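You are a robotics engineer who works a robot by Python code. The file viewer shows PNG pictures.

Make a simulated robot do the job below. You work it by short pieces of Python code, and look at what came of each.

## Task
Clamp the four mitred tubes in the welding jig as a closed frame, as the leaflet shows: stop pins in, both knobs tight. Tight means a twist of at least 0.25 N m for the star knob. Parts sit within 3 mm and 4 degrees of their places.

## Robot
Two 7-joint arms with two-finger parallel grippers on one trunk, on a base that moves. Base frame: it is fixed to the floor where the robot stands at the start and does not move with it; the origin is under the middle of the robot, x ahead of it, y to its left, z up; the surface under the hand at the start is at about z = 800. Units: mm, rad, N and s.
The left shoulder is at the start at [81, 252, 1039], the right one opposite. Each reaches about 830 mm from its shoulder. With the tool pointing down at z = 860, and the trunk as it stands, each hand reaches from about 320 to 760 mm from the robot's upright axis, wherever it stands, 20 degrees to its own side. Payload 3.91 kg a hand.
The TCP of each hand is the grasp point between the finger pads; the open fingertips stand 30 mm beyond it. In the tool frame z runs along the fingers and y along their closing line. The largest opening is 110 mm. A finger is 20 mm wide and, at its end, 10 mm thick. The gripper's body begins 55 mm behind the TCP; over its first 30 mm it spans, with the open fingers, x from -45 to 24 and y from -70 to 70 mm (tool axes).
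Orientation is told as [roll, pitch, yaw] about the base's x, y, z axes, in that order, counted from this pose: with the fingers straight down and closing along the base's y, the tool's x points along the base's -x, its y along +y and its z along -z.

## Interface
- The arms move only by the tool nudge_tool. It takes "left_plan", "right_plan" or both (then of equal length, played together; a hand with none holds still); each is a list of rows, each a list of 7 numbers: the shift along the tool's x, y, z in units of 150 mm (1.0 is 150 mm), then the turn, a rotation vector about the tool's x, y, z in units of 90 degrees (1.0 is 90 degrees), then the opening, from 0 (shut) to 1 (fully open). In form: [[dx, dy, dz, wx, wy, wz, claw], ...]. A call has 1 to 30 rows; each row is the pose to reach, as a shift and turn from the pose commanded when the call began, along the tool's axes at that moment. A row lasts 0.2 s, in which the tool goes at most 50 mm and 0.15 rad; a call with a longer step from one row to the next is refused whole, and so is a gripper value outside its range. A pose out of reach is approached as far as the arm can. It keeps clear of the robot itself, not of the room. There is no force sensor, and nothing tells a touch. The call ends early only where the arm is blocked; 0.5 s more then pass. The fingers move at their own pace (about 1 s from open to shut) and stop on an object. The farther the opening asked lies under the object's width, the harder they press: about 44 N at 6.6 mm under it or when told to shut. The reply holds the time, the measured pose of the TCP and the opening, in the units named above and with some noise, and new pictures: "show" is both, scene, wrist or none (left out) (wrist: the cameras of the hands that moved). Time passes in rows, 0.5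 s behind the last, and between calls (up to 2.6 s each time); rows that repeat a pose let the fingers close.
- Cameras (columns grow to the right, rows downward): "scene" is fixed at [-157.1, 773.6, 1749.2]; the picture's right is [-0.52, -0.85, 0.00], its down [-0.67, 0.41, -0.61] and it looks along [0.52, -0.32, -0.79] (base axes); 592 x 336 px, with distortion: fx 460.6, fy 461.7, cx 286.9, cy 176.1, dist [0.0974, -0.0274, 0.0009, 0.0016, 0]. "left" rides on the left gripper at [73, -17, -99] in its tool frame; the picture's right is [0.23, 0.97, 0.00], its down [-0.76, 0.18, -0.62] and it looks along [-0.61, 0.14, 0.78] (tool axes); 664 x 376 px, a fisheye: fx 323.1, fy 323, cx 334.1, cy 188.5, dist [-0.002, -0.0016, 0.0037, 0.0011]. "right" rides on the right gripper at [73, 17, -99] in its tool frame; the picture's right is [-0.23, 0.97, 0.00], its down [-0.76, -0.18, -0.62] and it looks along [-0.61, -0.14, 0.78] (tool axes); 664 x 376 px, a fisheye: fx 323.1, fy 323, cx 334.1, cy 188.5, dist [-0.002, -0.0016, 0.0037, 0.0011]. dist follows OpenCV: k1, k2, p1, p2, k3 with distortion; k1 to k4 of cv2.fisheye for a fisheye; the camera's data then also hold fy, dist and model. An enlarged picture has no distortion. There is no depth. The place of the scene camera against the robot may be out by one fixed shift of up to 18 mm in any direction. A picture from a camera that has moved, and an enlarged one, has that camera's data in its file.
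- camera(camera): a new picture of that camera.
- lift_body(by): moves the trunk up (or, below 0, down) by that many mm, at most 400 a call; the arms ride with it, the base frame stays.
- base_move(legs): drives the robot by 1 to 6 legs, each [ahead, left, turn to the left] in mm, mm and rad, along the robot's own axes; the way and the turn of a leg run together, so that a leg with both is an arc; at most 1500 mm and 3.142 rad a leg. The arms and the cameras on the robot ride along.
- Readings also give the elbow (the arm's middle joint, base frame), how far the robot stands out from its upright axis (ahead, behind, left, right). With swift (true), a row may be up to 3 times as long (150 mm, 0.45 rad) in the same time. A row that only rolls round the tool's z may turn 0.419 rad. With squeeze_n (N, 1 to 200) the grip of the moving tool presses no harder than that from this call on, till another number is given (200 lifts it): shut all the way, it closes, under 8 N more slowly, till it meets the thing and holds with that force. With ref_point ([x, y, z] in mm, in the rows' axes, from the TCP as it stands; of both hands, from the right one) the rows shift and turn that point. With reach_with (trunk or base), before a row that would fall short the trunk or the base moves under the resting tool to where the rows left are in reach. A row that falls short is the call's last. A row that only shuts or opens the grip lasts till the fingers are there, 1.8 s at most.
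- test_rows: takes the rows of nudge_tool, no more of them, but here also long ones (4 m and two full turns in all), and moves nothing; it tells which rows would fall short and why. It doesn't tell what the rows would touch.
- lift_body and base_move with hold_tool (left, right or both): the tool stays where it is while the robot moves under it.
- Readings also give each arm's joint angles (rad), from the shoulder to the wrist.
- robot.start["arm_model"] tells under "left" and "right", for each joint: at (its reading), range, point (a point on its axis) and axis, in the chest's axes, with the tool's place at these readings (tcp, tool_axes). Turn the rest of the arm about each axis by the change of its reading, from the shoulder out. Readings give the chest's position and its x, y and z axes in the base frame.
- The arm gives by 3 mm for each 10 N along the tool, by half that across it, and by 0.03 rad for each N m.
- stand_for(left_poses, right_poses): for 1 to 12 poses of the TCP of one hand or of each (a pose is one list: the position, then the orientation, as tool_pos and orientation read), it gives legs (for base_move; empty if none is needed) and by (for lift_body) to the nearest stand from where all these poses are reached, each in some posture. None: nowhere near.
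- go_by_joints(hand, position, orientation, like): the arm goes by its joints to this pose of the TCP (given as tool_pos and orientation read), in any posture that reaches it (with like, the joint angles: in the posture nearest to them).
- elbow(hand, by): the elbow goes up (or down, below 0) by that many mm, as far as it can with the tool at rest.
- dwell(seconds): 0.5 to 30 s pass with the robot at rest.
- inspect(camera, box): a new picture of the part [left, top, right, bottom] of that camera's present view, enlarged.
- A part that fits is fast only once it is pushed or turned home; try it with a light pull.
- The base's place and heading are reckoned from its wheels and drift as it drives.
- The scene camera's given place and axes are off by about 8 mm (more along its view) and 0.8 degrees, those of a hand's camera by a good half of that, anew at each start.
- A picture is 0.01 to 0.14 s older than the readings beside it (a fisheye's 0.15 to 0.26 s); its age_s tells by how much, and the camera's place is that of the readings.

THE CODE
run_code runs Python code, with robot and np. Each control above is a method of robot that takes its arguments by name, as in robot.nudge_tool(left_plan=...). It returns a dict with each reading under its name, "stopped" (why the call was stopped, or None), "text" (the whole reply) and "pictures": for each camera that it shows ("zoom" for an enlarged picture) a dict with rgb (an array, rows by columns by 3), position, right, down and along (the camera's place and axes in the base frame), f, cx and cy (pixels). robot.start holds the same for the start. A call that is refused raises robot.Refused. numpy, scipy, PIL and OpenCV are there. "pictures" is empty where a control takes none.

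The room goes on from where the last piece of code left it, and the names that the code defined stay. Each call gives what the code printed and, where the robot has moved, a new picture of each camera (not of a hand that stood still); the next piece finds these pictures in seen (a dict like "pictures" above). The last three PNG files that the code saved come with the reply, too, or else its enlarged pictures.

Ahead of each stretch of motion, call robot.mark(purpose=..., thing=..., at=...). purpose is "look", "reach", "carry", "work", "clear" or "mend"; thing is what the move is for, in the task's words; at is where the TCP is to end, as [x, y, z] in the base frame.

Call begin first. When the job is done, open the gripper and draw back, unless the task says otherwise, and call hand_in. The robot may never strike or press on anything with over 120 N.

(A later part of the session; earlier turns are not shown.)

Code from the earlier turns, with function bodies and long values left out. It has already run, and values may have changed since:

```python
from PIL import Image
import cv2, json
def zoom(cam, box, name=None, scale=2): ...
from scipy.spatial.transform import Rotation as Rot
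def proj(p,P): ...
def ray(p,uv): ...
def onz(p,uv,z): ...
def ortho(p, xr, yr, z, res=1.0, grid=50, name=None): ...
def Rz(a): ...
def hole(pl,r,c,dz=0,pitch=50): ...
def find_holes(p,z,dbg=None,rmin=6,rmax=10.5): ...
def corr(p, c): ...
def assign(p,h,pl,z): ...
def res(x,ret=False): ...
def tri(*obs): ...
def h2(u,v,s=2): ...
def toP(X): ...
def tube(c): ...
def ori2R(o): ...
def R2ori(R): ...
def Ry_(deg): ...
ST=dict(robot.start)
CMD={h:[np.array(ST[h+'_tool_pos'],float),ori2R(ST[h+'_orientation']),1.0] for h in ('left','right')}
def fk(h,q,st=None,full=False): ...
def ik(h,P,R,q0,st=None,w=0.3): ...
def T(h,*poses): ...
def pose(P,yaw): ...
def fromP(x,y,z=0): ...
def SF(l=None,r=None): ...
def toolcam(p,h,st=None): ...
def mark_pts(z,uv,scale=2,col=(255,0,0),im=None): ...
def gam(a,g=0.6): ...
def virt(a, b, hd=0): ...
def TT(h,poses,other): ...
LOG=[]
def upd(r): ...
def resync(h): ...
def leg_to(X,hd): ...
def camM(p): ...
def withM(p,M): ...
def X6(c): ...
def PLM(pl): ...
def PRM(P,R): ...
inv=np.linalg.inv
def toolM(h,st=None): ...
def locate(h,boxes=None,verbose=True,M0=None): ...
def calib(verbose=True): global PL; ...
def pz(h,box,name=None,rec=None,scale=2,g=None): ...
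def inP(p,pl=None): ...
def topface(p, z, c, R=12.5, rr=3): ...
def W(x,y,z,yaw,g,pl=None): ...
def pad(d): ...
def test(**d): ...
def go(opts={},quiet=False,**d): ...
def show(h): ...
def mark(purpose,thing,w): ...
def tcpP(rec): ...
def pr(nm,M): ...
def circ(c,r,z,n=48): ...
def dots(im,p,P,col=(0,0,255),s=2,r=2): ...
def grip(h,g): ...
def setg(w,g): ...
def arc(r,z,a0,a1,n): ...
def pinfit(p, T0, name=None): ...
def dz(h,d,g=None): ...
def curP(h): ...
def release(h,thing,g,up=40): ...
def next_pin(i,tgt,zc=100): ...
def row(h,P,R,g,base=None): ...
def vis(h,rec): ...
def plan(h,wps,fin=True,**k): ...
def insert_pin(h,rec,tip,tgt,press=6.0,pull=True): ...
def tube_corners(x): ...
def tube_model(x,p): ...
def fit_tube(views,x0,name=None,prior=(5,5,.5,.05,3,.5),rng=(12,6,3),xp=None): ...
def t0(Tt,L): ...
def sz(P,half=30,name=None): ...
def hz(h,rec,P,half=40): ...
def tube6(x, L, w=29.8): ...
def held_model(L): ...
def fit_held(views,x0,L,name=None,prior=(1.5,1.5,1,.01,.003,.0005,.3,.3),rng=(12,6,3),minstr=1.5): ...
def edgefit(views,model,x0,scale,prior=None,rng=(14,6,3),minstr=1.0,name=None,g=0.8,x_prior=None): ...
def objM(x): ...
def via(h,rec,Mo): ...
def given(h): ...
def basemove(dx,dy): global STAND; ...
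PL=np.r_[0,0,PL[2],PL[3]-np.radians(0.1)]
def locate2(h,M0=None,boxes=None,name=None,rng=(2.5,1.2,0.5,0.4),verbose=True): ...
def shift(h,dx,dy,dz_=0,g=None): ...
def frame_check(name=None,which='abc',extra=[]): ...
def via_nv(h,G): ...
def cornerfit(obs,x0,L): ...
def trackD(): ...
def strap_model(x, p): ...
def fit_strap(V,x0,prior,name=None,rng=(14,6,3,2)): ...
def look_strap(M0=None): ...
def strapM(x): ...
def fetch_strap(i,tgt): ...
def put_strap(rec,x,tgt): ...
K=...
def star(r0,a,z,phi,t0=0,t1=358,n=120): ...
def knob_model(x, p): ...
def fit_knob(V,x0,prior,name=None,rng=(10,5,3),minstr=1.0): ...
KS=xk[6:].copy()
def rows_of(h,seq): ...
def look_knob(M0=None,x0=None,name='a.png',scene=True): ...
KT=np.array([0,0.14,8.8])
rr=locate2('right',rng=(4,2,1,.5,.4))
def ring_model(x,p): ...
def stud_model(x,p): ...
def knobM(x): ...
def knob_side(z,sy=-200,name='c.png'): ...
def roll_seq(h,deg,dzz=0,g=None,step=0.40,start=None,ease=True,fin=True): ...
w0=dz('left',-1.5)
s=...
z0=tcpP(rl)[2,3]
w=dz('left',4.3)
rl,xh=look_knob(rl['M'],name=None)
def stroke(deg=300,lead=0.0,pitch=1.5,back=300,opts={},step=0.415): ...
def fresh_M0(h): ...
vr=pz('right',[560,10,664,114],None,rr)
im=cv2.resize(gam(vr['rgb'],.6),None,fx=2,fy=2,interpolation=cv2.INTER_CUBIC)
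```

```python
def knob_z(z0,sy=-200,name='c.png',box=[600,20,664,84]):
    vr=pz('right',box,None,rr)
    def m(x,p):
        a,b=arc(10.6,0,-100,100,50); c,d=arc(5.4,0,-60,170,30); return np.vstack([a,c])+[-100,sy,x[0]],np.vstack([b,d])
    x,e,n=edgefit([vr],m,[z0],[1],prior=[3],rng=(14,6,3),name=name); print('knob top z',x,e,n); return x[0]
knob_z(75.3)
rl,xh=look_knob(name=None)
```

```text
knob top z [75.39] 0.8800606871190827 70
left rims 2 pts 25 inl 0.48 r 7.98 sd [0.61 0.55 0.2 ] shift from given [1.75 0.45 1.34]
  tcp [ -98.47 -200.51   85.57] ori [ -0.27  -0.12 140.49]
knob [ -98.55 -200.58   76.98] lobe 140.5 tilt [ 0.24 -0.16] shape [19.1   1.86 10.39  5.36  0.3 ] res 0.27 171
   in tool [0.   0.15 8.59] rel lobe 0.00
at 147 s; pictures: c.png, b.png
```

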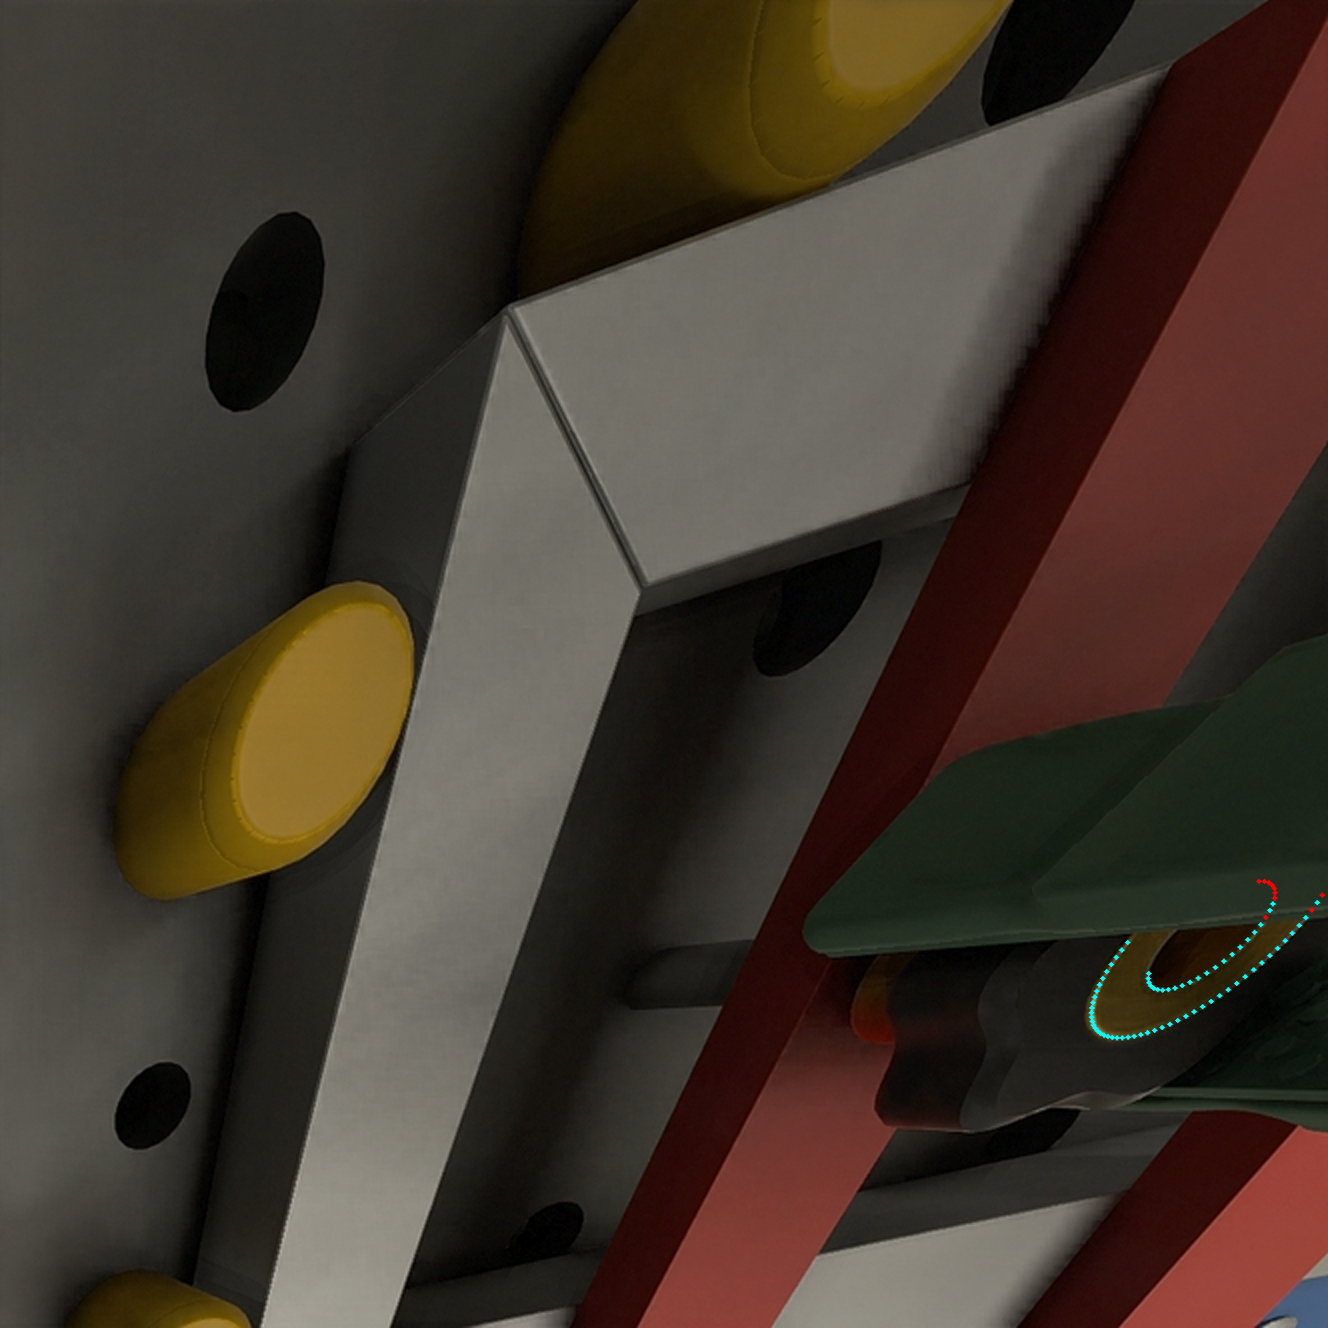

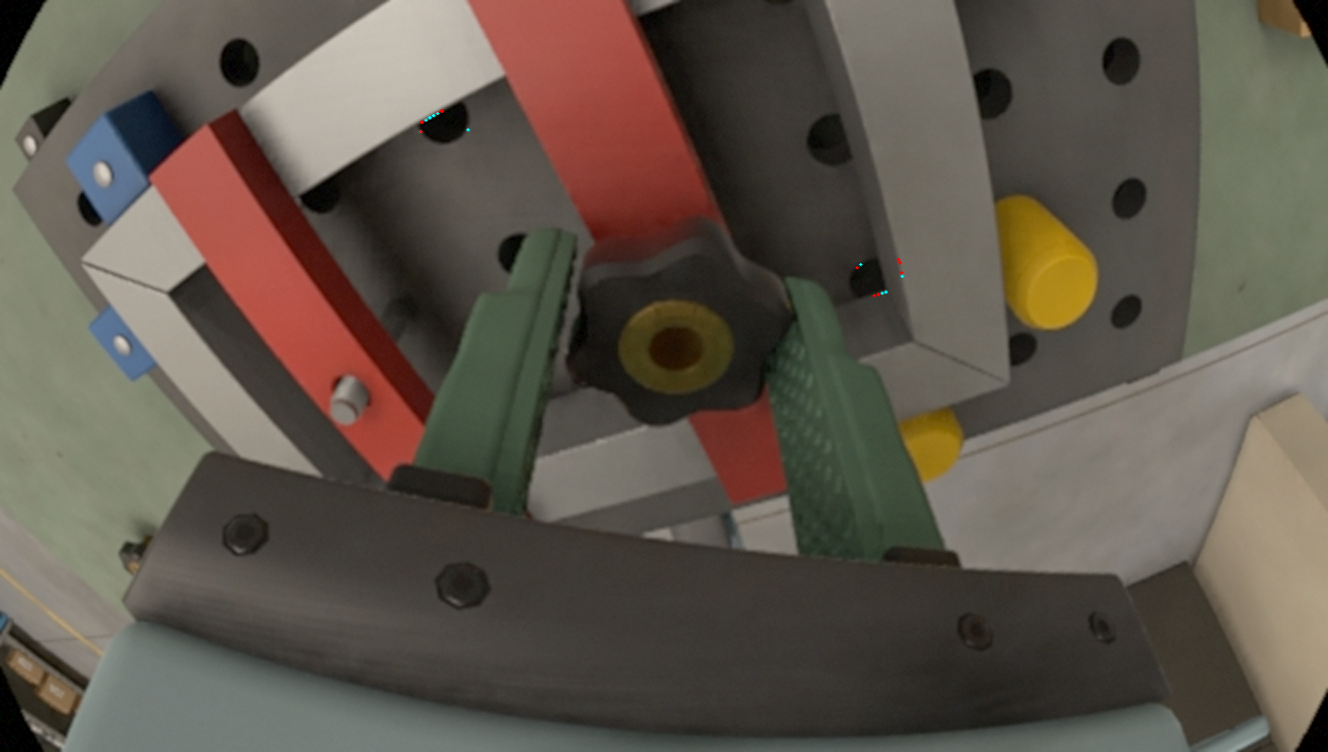

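```python
r=stroke(); z1=knob_z(74.1,name=None)
if z1>73.8:
    r=stroke(); z2=knob_z(72.9)
    print(ST['left_orientation'],R2ori(CMD['left'][1]))
```

```text
left t=153.8 P [-100.95 -199.53   82.16] ori [  0.11  -0.11 140.14] gap 44.6 err [-0.81  0.84 -0.88] q [ 2.22  0.08 -1.43  1.46  1.62 -1.72 -2.44]
knob top z [75.28] 0.6839070334675283 70
left t=161.0 P [-100.86 -200.48   80.56] ori [ -0.    -0.17 140.2 ] gap 44.6 err [-0.72 -0.11 -1.23] q [ 2.2   0.07 -1.42  1.46  1.6  -1.73 -2.44]
knob top z [73.11] 0.7857067396553856 73
[0.0, -0.003, 2.674] [ 0.   -0.    2.67]
at 161 s; pictures: scene, c.png
```

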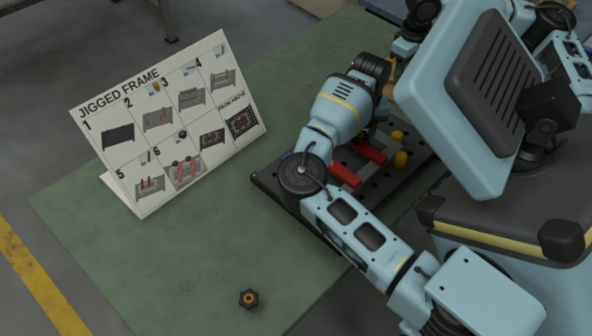

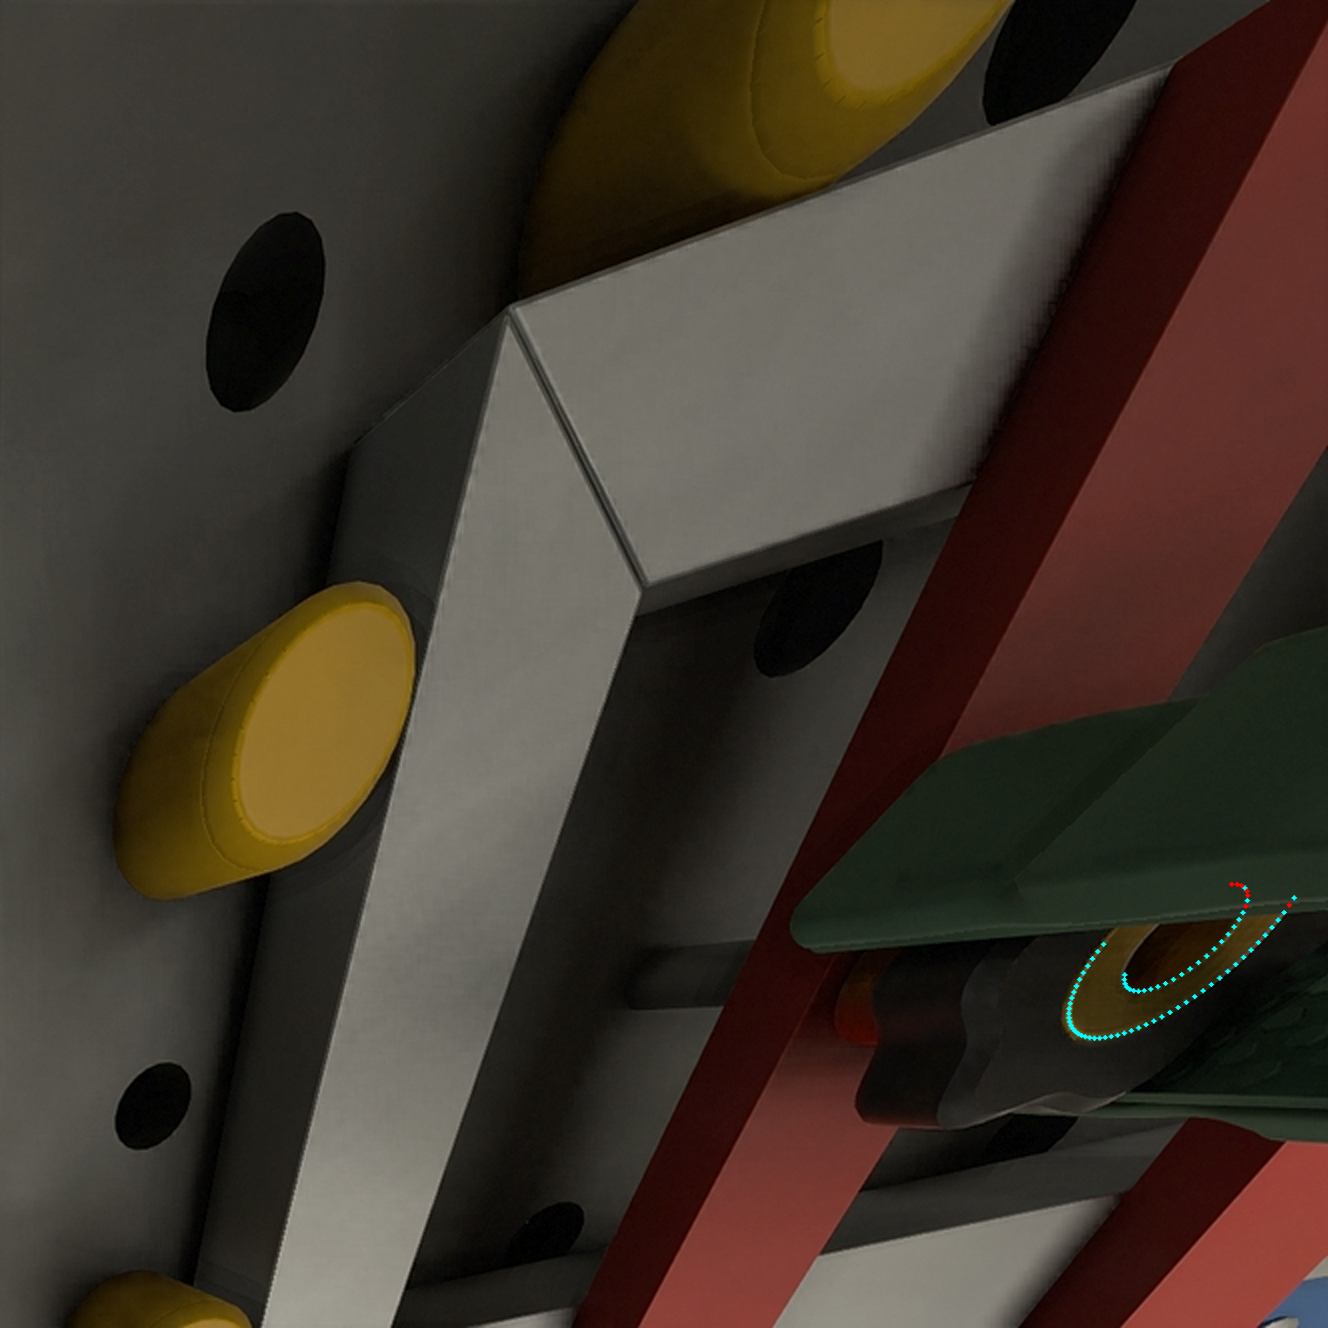

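```python
def lag(verbose=True):
    cy=R2ori(CMD['left'][1])[2]; wrap=lambda a:(a+np.pi)%(2*np.pi)-np.pi
    g=given('left'); Tg=PLM(PL)@tcpP(g)
    a=wrap(ST['left_orientation'][2]-cy); b=wrap(R2ori(Tg[:3,:3])[2]-cy)
    rec=locate2('left',rng=(4,2,1,.5,.4),verbose=False); c=np.nan; rel=np.nan
    if rec:
        Tm=tcpP(rec); e=R2ori(Tm[:3,:3]); c=wrap(e[2]+PL[3]-cy)
        vk=pz('left',[255,80,415,240],None,rec); ax=-Tm[:3,2]; best=None
        for d in (0,10,20,30,40,50):
            x,er,n=edgefit([vk],knob_model,[*(Tm[:3,3]+Tm[:3,:3]@KT),e[2]+np.radians(d),-ax[1],ax[0],*KS],[1,1,1,.01,.01,.01,1,1,1,1,1],prior=(1,1,1,.2,.004,.004,.01,.01,.01,.01,.01),rng=(16,8,4,2))
            if best is None or n/(er+.2)>best[0]: best=(n/(er+.2),x)
            if d==0 and n>160 and er<0.45: break
        x=best[1]; rel=(np.degrees(x[3]-e[2])+30)%60-30
        print('yaw cmd %.1f lag: reading %.4f given %.4f vision %.4f (rims %d) | knob z %.2f slip %.2f deg, lobe %.1f gap %s'%(np.degrees(cy-PL[3]),a,b,c,rec['n'],x[2],rel,np.degrees(x[3])%60,ST['left_finger_gap']))
    else: print('lag',a,b)
    return a,b,c,rel
r=stroke(deg=190,opts=dict(squeeze_n=22),step=0.35)
L_=lag()
```

```text
left t=168.3 P [-101.5  -201.46   80.06] ori [   0.     -0.23 -110.13] gap 44.6 err [-1.36 -1.09 -0.94] q [ 2.23  0.08 -1.45  1.46  1.63 -1.7  -0.52]
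yaw cmd -110.0 lag: reading -0.0026 given -0.0016 vision 0.0321 (rims 10) | knob z 71.96 slip -0.86 deg, lobe 11.0 gap 44.6
at 168 s; pictures: scene, left, 685_zoom.png, 686_zoom.png, 687_zoom.png
```

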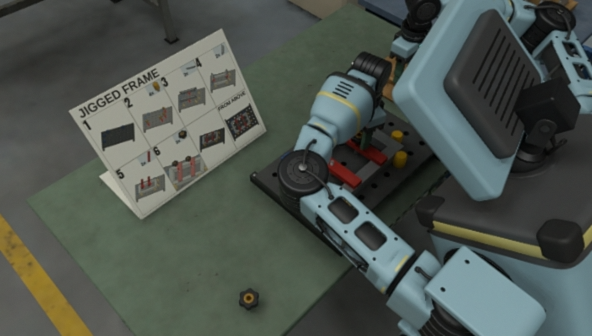

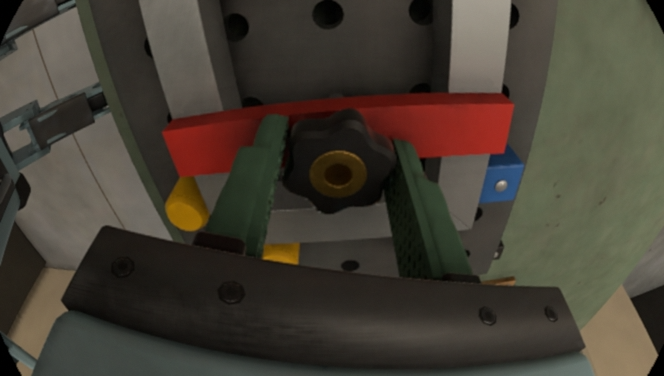

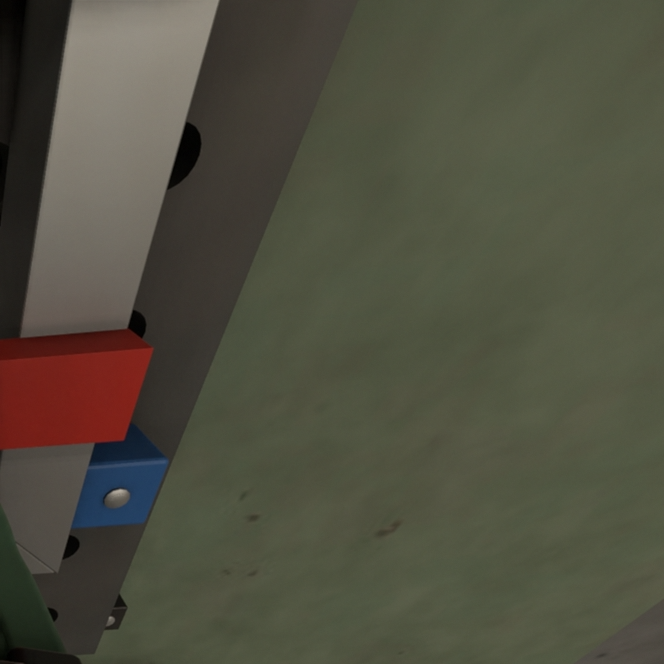

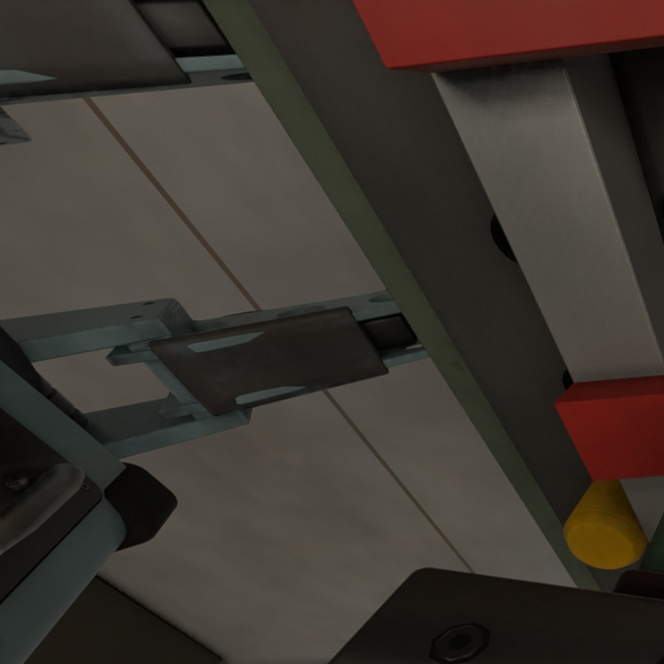

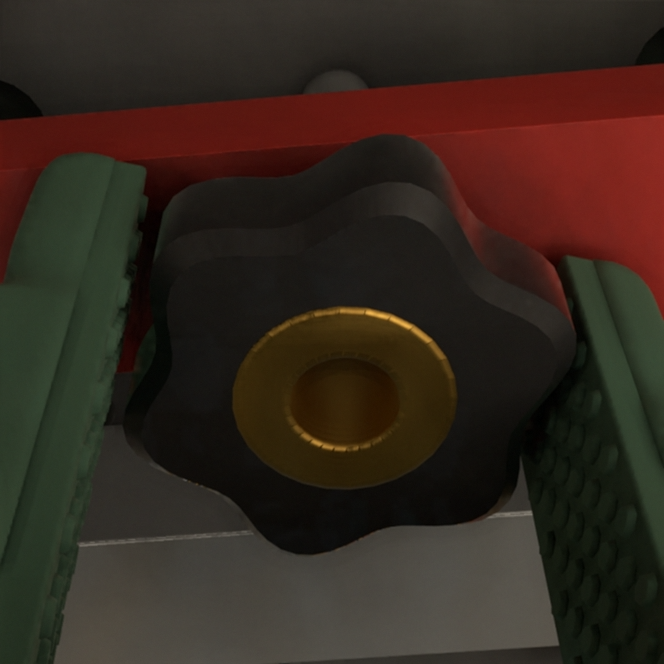

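```python
def tighten(nmax,deg=27,slip0=0):
    for i in range(nmax):
        s=roll_seq('left',-deg,-1.5*deg/360,step=0.24,ease=False); s+=[s[-1],s[-1]]
        mark('work','star knob',s[-1]); r=go(left=s,quiet=True)
        a,b,c,rel=lag()
        if r['stopped'] or (a+b)/2>0.005 or abs(rel-slip0)>2: break
    return a,b,c,rel
L_=tighten(4,slip0=-0.86)
vk=pz('left',[200,40,470,260],'a.png',given('left'),g=.7)
```

```text
yaw cmd -137.0 lag: reading -0.0023 given -0.0041 vision -0.0009 (rims 9) | knob z 71.76 slip -0.87 deg, lobe 42.1 gap 44.6
yaw cmd -164.0 lag: reading 0.0009 given 0.0014 vision 0.0007 (rims 14) | knob z 71.64 slip -0.91 deg, lobe 15.2 gap 44.6
yaw cmd -191.0 lag: reading 0.0042 given 0.0048 vision 0.0048 (rims 14) | knob z 71.65 slip 7.96 deg, lobe 57.3 gap 44.5
at 171 s; pictures: scene, left, a.png
```

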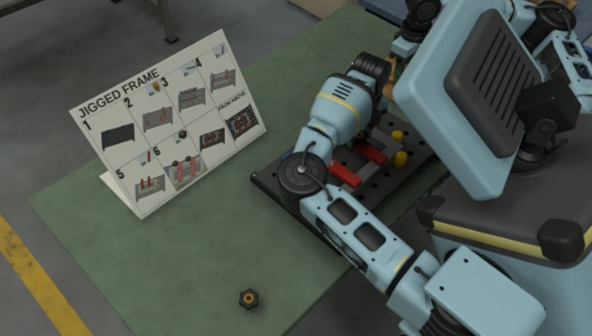

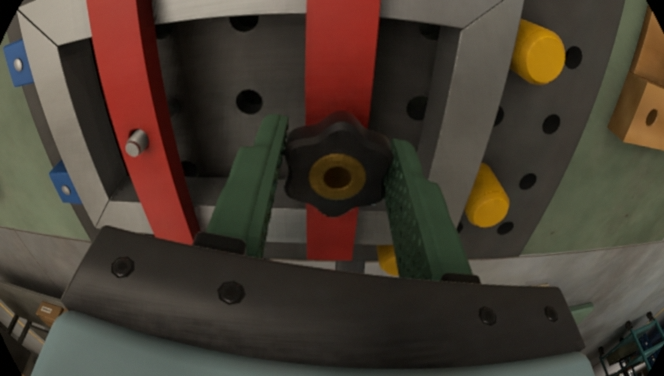

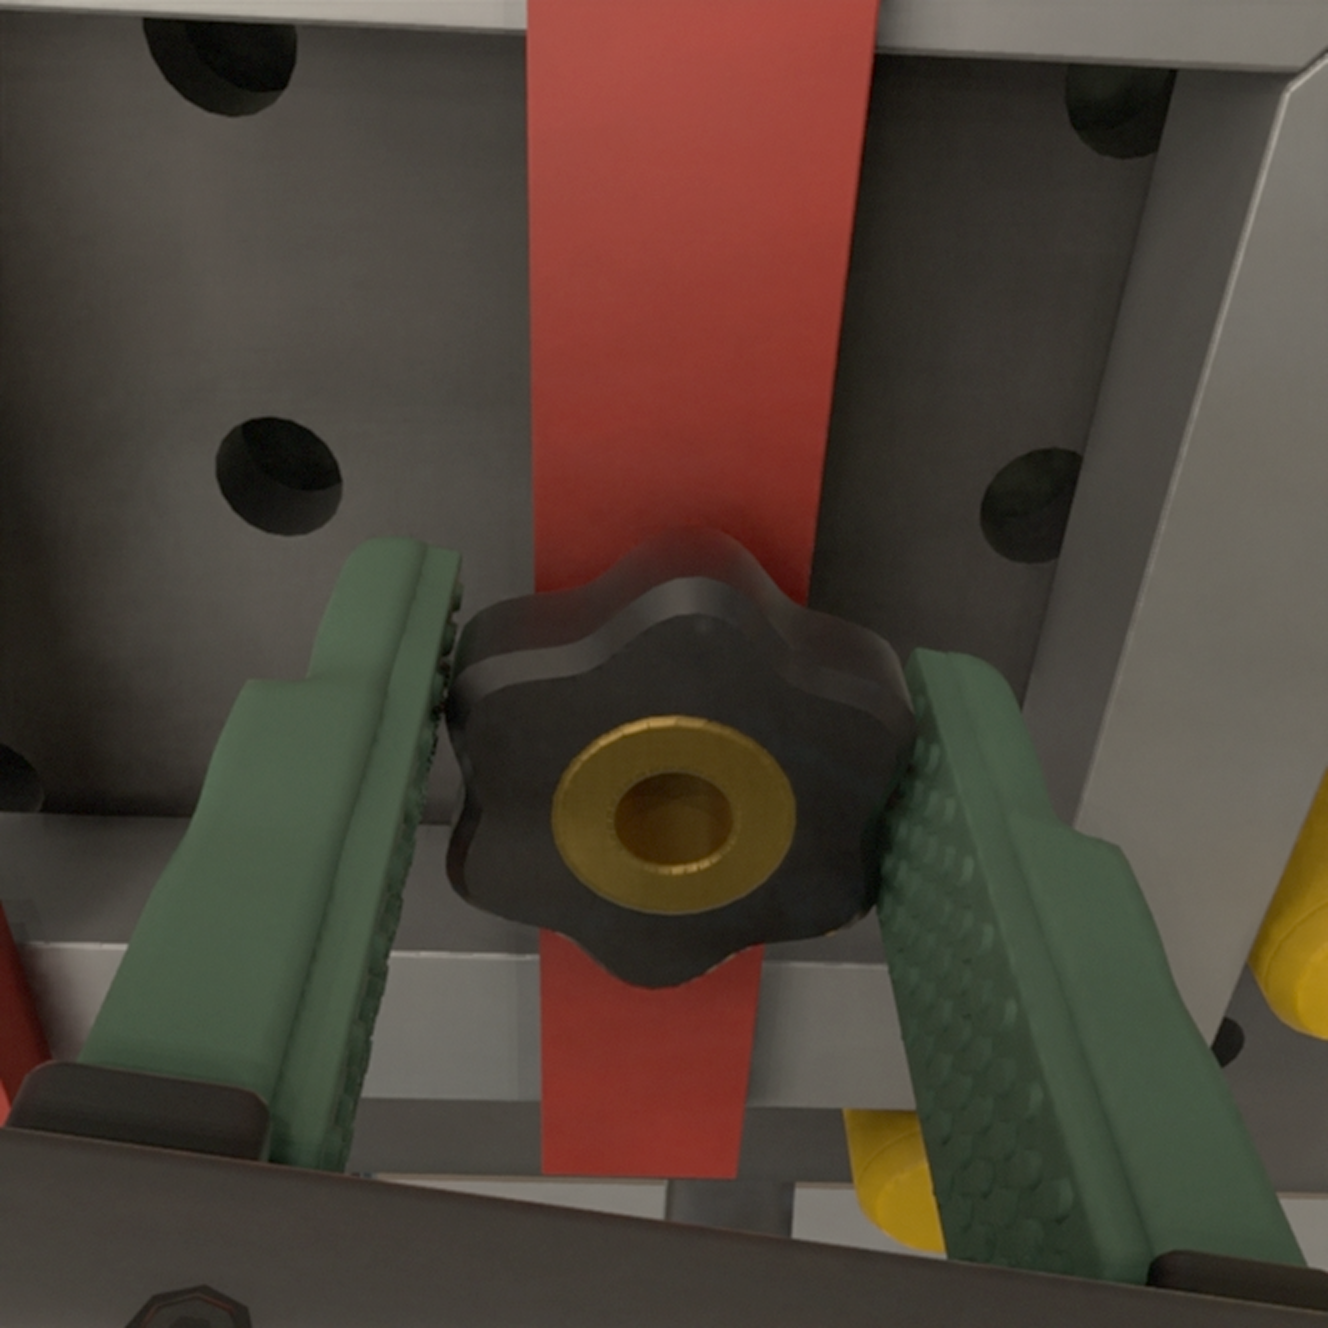

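```python
s=[grip('left',0)]+roll_seq('left',-14,0,step=0.09,ease=False); s+=[s[-1]]
mark('work','star knob',s[-1]); r=go(left=s,opts=dict(squeeze_n=200))
L_=lag()
print(r['text'])
```

```text
left t=173.5 P [ -99.45 -200.6    79.46] ori [  0.11  -0.17 154.87] gap 41.0 err [ 0.69 -0.23 -1.2 ] q [ 2.21  0.08 -1.43  1.47  1.61 -1.72 -2.18]
yaw cmd 155.0 lag: reading -0.0027 given -0.0015 vision -0.0025 (rims 16) | knob z 71.57 slip 22.40 deg, lobe 57.3 gap 41.0
clock: 173.5
left_tool_pos: [407.9, 194.9, 918.8]
left_orientation: [0.002, -0.003, 2.93]
left_finger_gap: 41.0
left_joint angles: [2.213, 0.079, -1.431, 1.466, 1.614, -1.719, -2.178]
left_elbow: [263.9, 465.1, 1063.5]
right_tool_pos: [496.9, -15.3, 963.2]
right_orientation: [-0.001, 0.001, 0.228]
right_finger_gap: 46.0
right_joint angles: [2.311, 0.834, -1.443, 1.682, 1.703, -1.799, 0.862]
right_elbow: [328.3, -263.6, 1078.0]
left joints allow a turn about the tool's z of: [0.698, -5.236]
trunk travel left (down, up): [-301.0, 213.0]
robot x, y, heading: [-88.1, 126.9, 0.219]
stands out: [595.0, 315.0, 317.0, 550.0]
chest position: [-25.3, 144.0, 1051.1]
chest axes: [[0.8125, 0.1821, -0.5538], [-0.2184, 0.9759, 0.0005], [0.5405, 0.1206, 0.8326]]
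at 174 s; pictures: scene, left, 721_zoom.png, 722_zoom.png, 723_zoom.png
```

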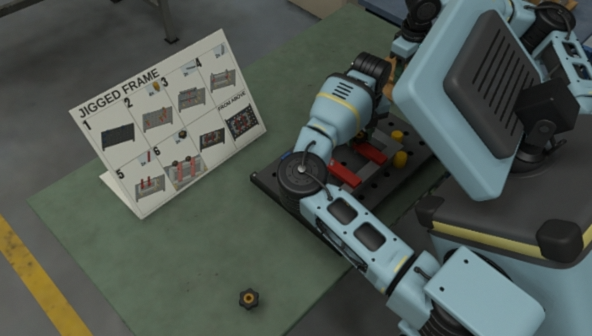

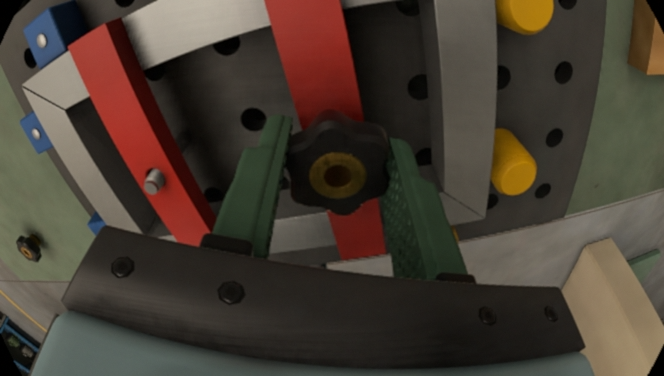

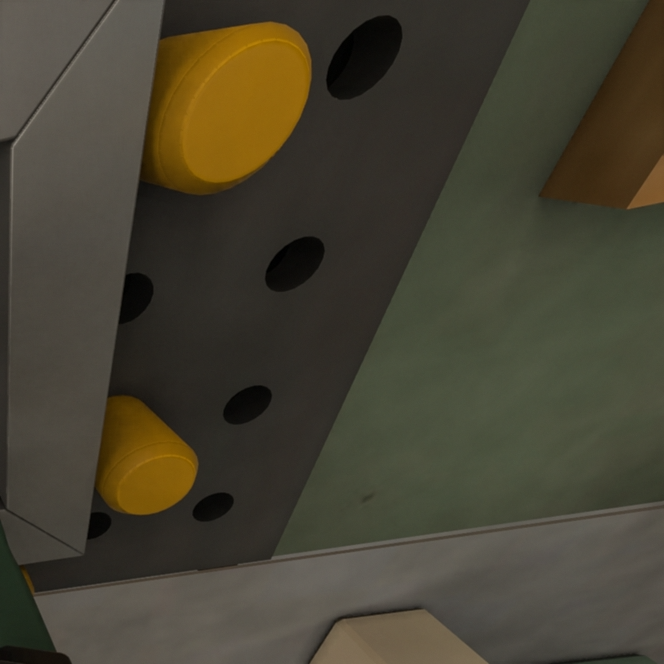

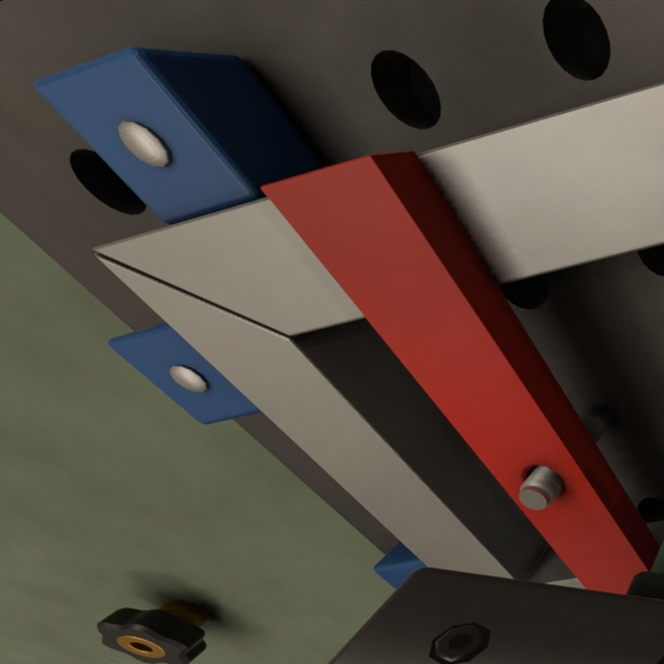

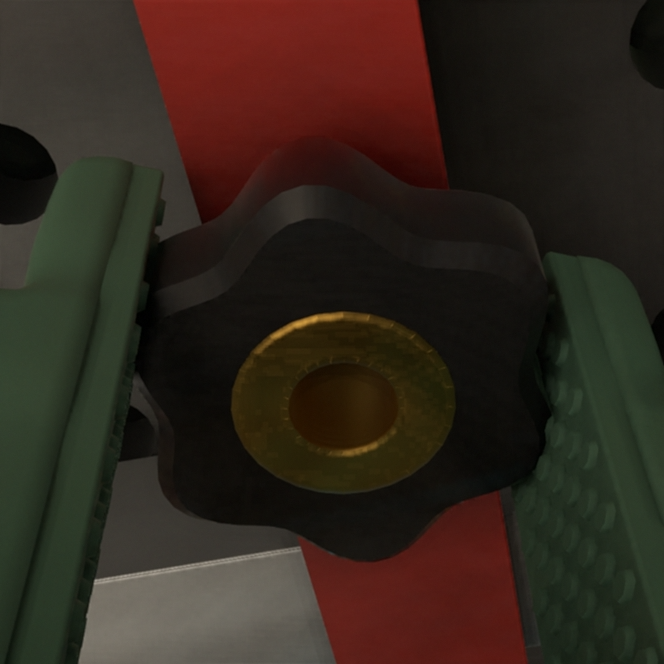

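```python
def twist(steps,goal=0.016):
    for d in steps:
        s=roll_seq('left',-d,0,step=0.09,ease=False); s+=[s[-1],s[-1]]
        mark('work','star knob',s[-1]); r=go(left=s,quiet=True)
        a,b,c,rel=lag()
        if r['stopped'] or np.nanmedian([a,b,c])>goal: break
    return a,b,c,rel
L_=twist([9,4,4,4])
```

```text
yaw cmd 146.0 lag: reading 0.0174 given 0.0182 vision 0.0215 (rims 14) | knob z 71.52 slip 29.31 deg, lobe 56.6 gap 38.5
at 174 s; pictures: scene, left, 730_zoom.png, 731_zoom.png, 732_zoom.png
```

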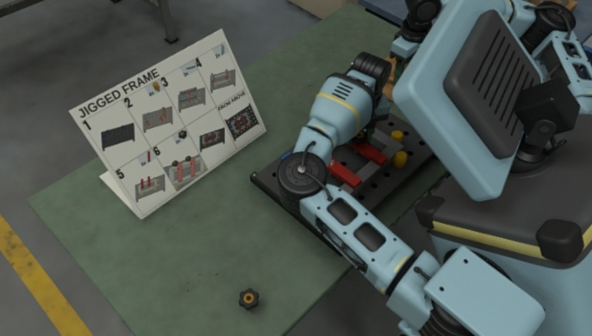

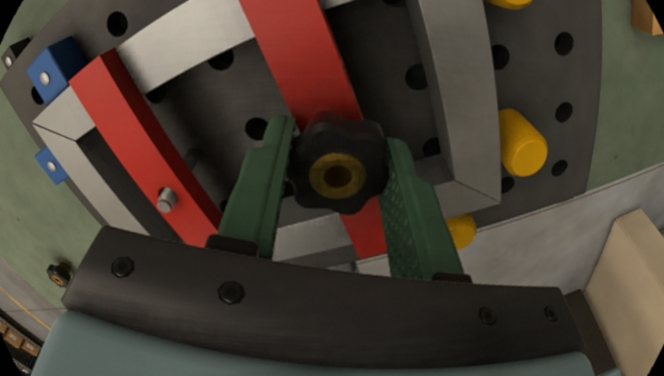

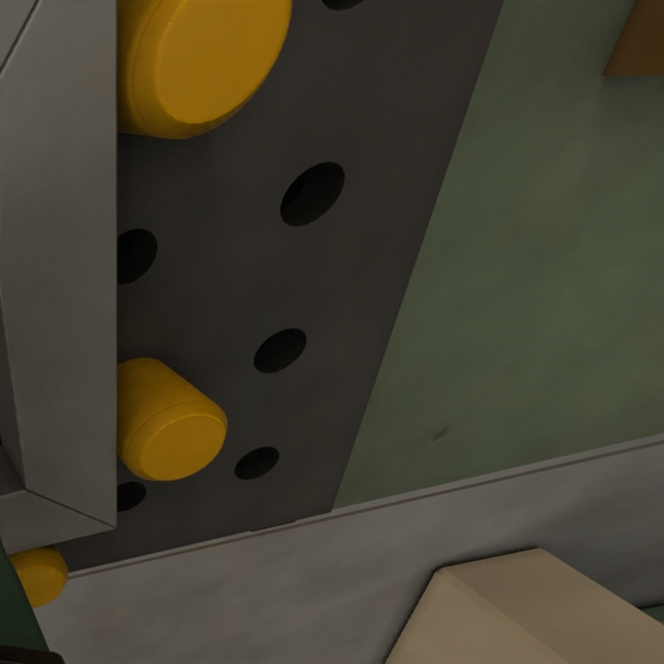

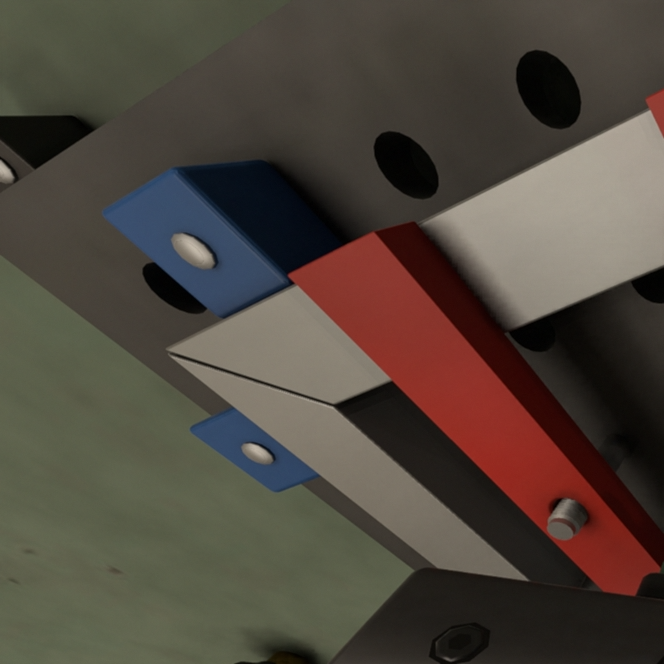

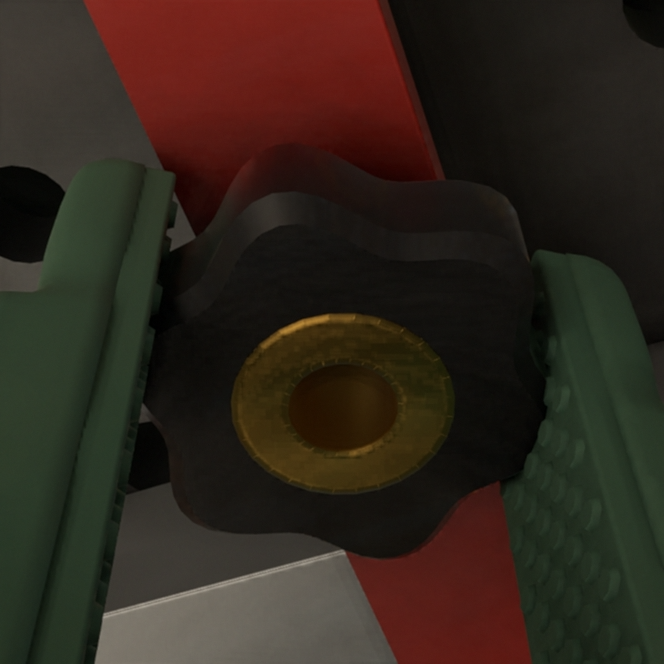

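```python
import inspect as _ins
print(K, KS, KT)
print(curP('left'), curP('right'))
```

```text
[array([-40.35, 221.86, -12.14]), array([-192.13,  263.52,  -12.24])] [19.1   1.86 10.39  5.36  0.3 ] [0.   0.14 8.8 ]
(array([-100.14, -200.37,   80.66]), np.float64(146.01979979748907)) (array([ -60., -425.,  125.]), np.float64(-7.160111024114751e-16))
at 174 s; pictures: none, as the robot has not moved
```

```python
v2=sz([-192.1,263.5,-15],16,'a.png')
res=[]
for d in range(0,60,10):
    x,e,n=edgefit([v2],knob_model,[*K[1],np.radians(d),0,0,*KS],[1,1,1,.01,.01,.01,1,1,1,1,1],prior=(3,3,.1,.3,.002,.002,.01,.01,.01,.01,.01),rng=(16,8,4,2))
    print(d,x[:3],np.degrees(x[3])%60,e,n); res.append((n/(e+.2),x))
xk2=max(res,key=lambda r:r[0])[1]
xk2=fit_knob([v2],xk2,(3,3,.1,.3,.002,.002,.01,.01,.01,.01,.01),'b.png',rng=(4,2))
print(ST['left_joints'] if 'left_joints' in ST else ST.keys())
```

```text
0 [-191.82  263.49  -12.24] 12.057641847147506 0.46317764372390324 165
10 [-191.82  263.49  -12.24] 12.064634049889312 0.4441901300854072 166
20 [-191.82  263.49  -12.24] 12.069956926603966 0.366882799823559 166
30 [-192.03  263.72  -12.23] 21.808517693908424 0.8725300365115746 71
40 [-191.86  263.67  -12.23] 48.371048629318786 0.6216613114700679 62
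50 [-192.18  263.77  -12.23] 1.3552493045361729 0.6863039827984267 67
knob [-191.82  263.48  -12.25] lobe 12.1 tilt [0.05 0.06] shape [19.09  1.86 10.39  5.36  0.3 ] res 0.27 165
dict_keys(['stopped', 'text', 'clock', 'left_tool_pos', 'left_orientation', 'left_finger_gap', 'left_joint angles', 'left_elbow', 'right_tool_pos', 'right_orientation', 'right_finger_gap', 'right_joint angles', 'right_elbow', 'trunk travel left (down, up)', 'robot x, y, heading', 'stands out', 'chest position', 'chest axes', 'pictures', 'arm_model', "left joints allow a turn about the tool's z of", "right joints allow a turn about the tool's z of"])
at 174 s; pictures: a.png, b.png
```

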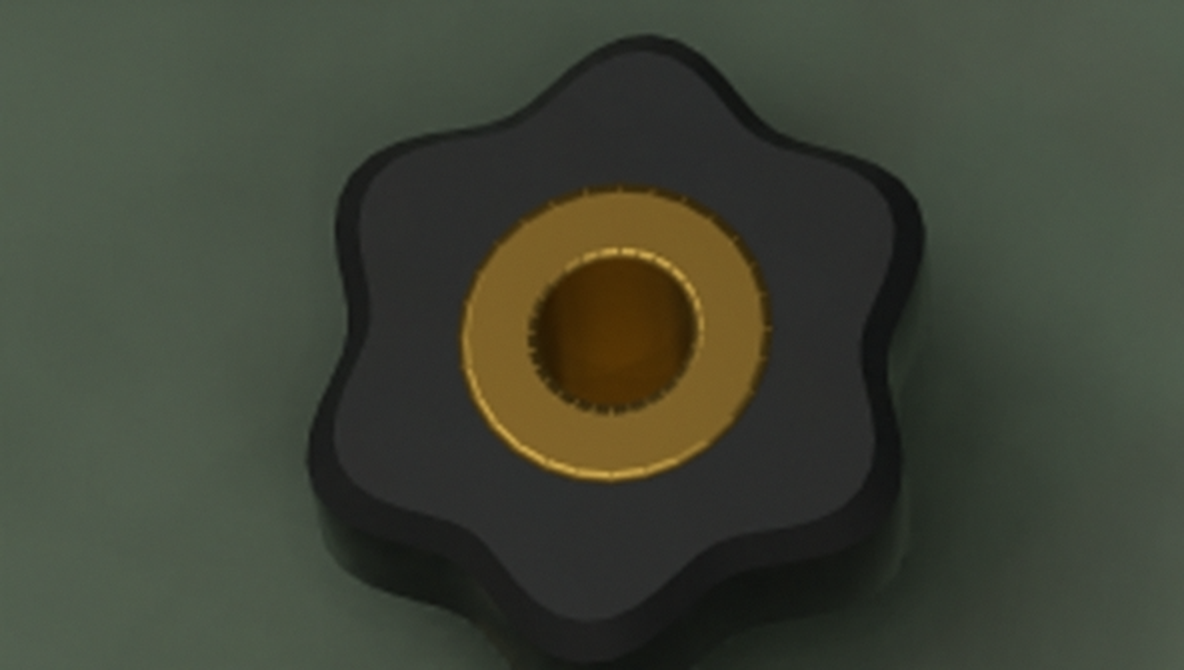

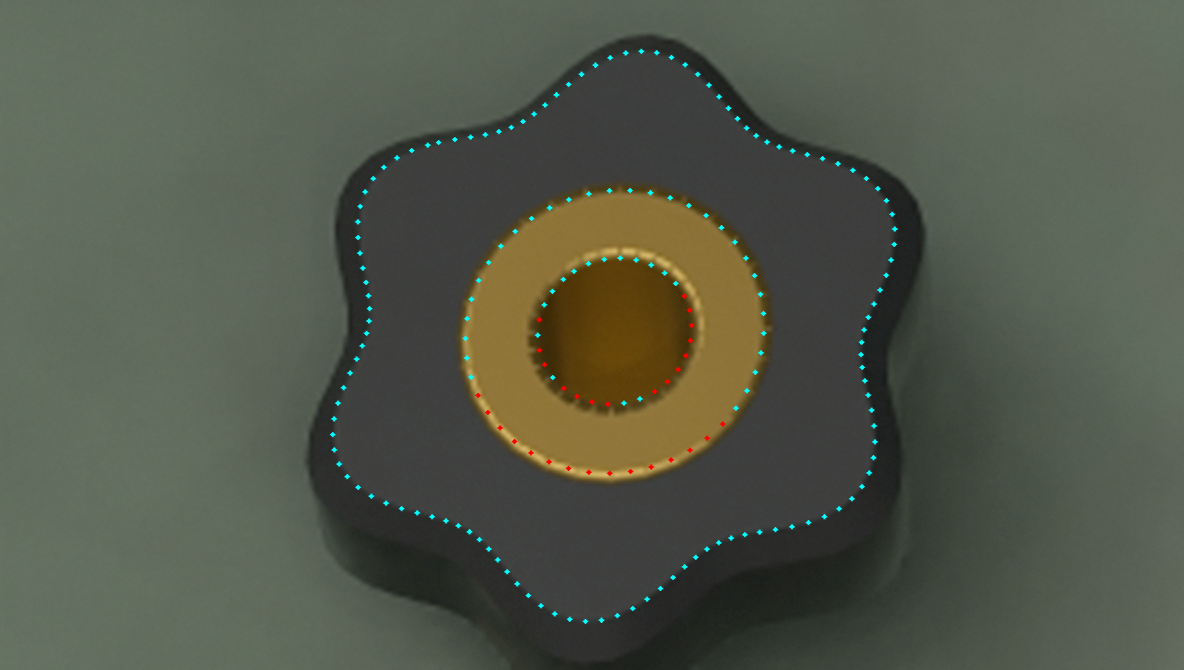

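```python
K[1]=xk2[:3].copy()
im=robot.camera(camera='scene')['pictures']['scene']['rgb']; Image.fromarray(cv2.resize(im,None,fx=2,fy=2,interpolation=cv2.INTER_CUBIC)).save('a.png')
print(ST['left_joint angles'],ST["left joints allow a turn about the tool's z of"])
for Y in (-77.9,-17.9):
    d=Y+214
    wps=[dz('left',0,60),W(-100,-200,128,-214+0.05*d,60),W(-146,30,135,-214+0.5*d,60),W(K[1][0],K[1][1],70,Y-3,60),W(K[1][0],K[1][1],35,Y,60)]
    s=plan('left',wps[1:],step=42,astep=0.145)
    print(Y,len(s)); print(test(left=s[:30]))
```

```text
[2.21, 0.077, -1.424, 1.463, 1.609, -1.724, -2.316] [0.524, -5.76]
-77.9 20
every row is in reach
-17.9 27
every row is in reach
at 174 s; pictures: scene, a.png
```

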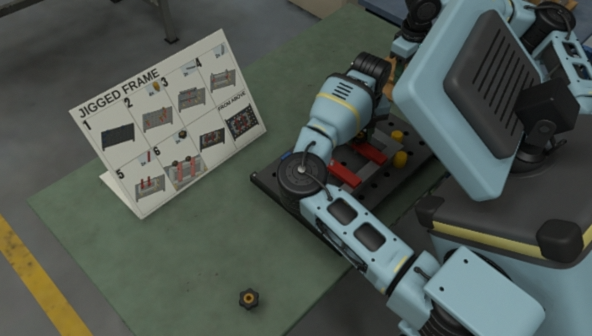

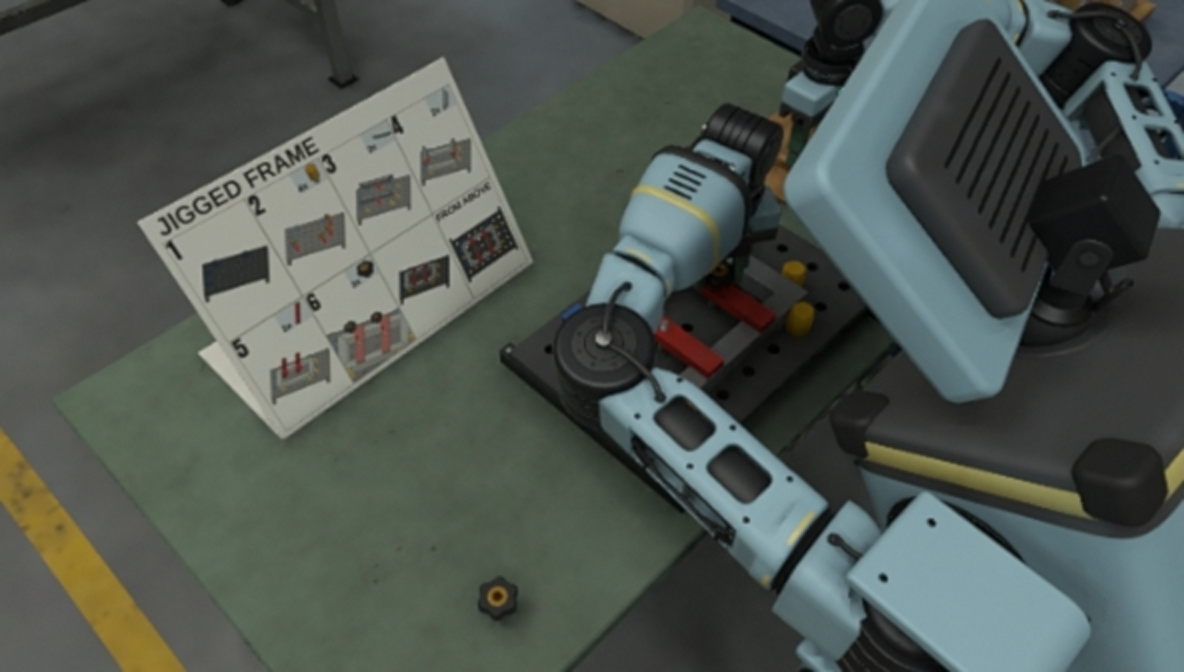

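```python
Y=-77.9; d=Y+214
w0=dz('left',0,60)
mark('clear','star knob',W(-100,-200,128,-207,60))
go(left=[w0],quiet=True)
wps=[W(-100,-200,130,-214+0.08*d,60),W(-150,50,128,-214+0.55*d,60),W(K[1][0],K[1][1],80,Y-6,60),W(K[1][0],K[1][1],38,Y,60)]
s=plan('left',wps,step=42,astep=0.14); s+=[s[-1]]
print(len(s))
mark('reach','star knob',s[-1])
r=go(left=s)
print(ST['left_joint angles'])
```

```text
21
left t=180.0 P [-193.57  264.94   36.46] ori [ -0.17  -0.52 -77.87] gap 60.4 err [-1.75  1.46 -1.54] q [ 2.17  1.49 -1.5   2.13  1.62 -1.64 -0.7 ]
[2.171, 1.487, -1.501, 2.133, 1.625, -1.637, -0.703]
at 180 s; pictures: scene, left
```

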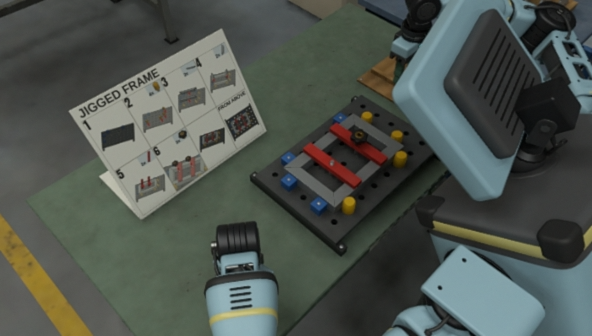

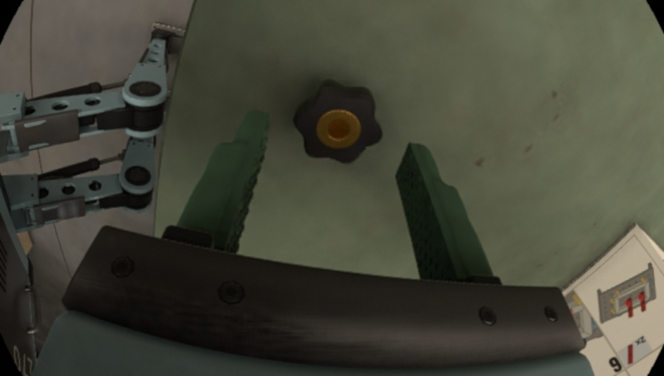

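```python
g=given('left'); Tm=tcpP(g); pr('tcp',Tm)
vk=pz('left',[280,65,400,185],None,g)
xk=fit_knob([vk],[*K[1],np.radians(12.1),0,0,*KS],(4,4,4,.05,.01,.01,.01,.01,.01,.01,.01),'a.png',rng=(40,20,8,4,2))
print('in tool',Tm[:3,:3].T@(xk[:3]-Tm[:3,3]))
out=frame_check(None,'abcd')
vs=sz([-100,-150,44],62,'b.png')
st1=fit_strap([vs],[-100,-200,44,0,0,0,27.95,6.35,170],(2,2,.05,.05,.001,.001,.01,.01,.01))
st2=fit_strap([vs],[-100,-100,44,0,0,0,27.95,6.35,170],(2,2,.05,.05,.001,.001,.01,.01,.01))
```

```text
tcp [-193.86  265.85   37.09] ori [ -0.27  -0.64 -77.82]
knob [-192.73  265.16   -8.83] lobe 13.4 tilt [0.13 0.03] shape [19.1   1.86 10.39  5.36  0.3 ] res 0.55 101
in tool [-0.4   1.18 45.92]
a tube top [-170.27 -149.9    29.7 ] normal 180.07 tilt [0. 0.] w,dL [29.6   0.03] res 0.25 211
b tube top [ -30.09 -150.5    29.7 ] normal 0.03 tilt [-0. -0.] w,dL [29.64  0.03] res 0.23 204
c tube top [-100.69 -268.68   29.7 ] normal -89.86 tilt [-0. -0.] w,dL [29.8  -0.03] res 0.28 328
d tube top [-98.48 -30.41  29.7 ] normal 90.14 tilt [0. 0.] w,dL [29.72 -0.  ] res 0.24 282
strap [ -99.76 -199.68   44.  ] ang/tilt [ 0.02 -0.   -0.  ] w,r,L [ 27.95   6.35 170.  ] res 0.24 164
strap [-99.31 -99.42  44.  ] ang/tilt [-0.04 -0.   -0.  ] w,r,L [ 27.95   6.35 170.  ] res 0.23 186
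at 180 s; pictures: a.png, b.png
```

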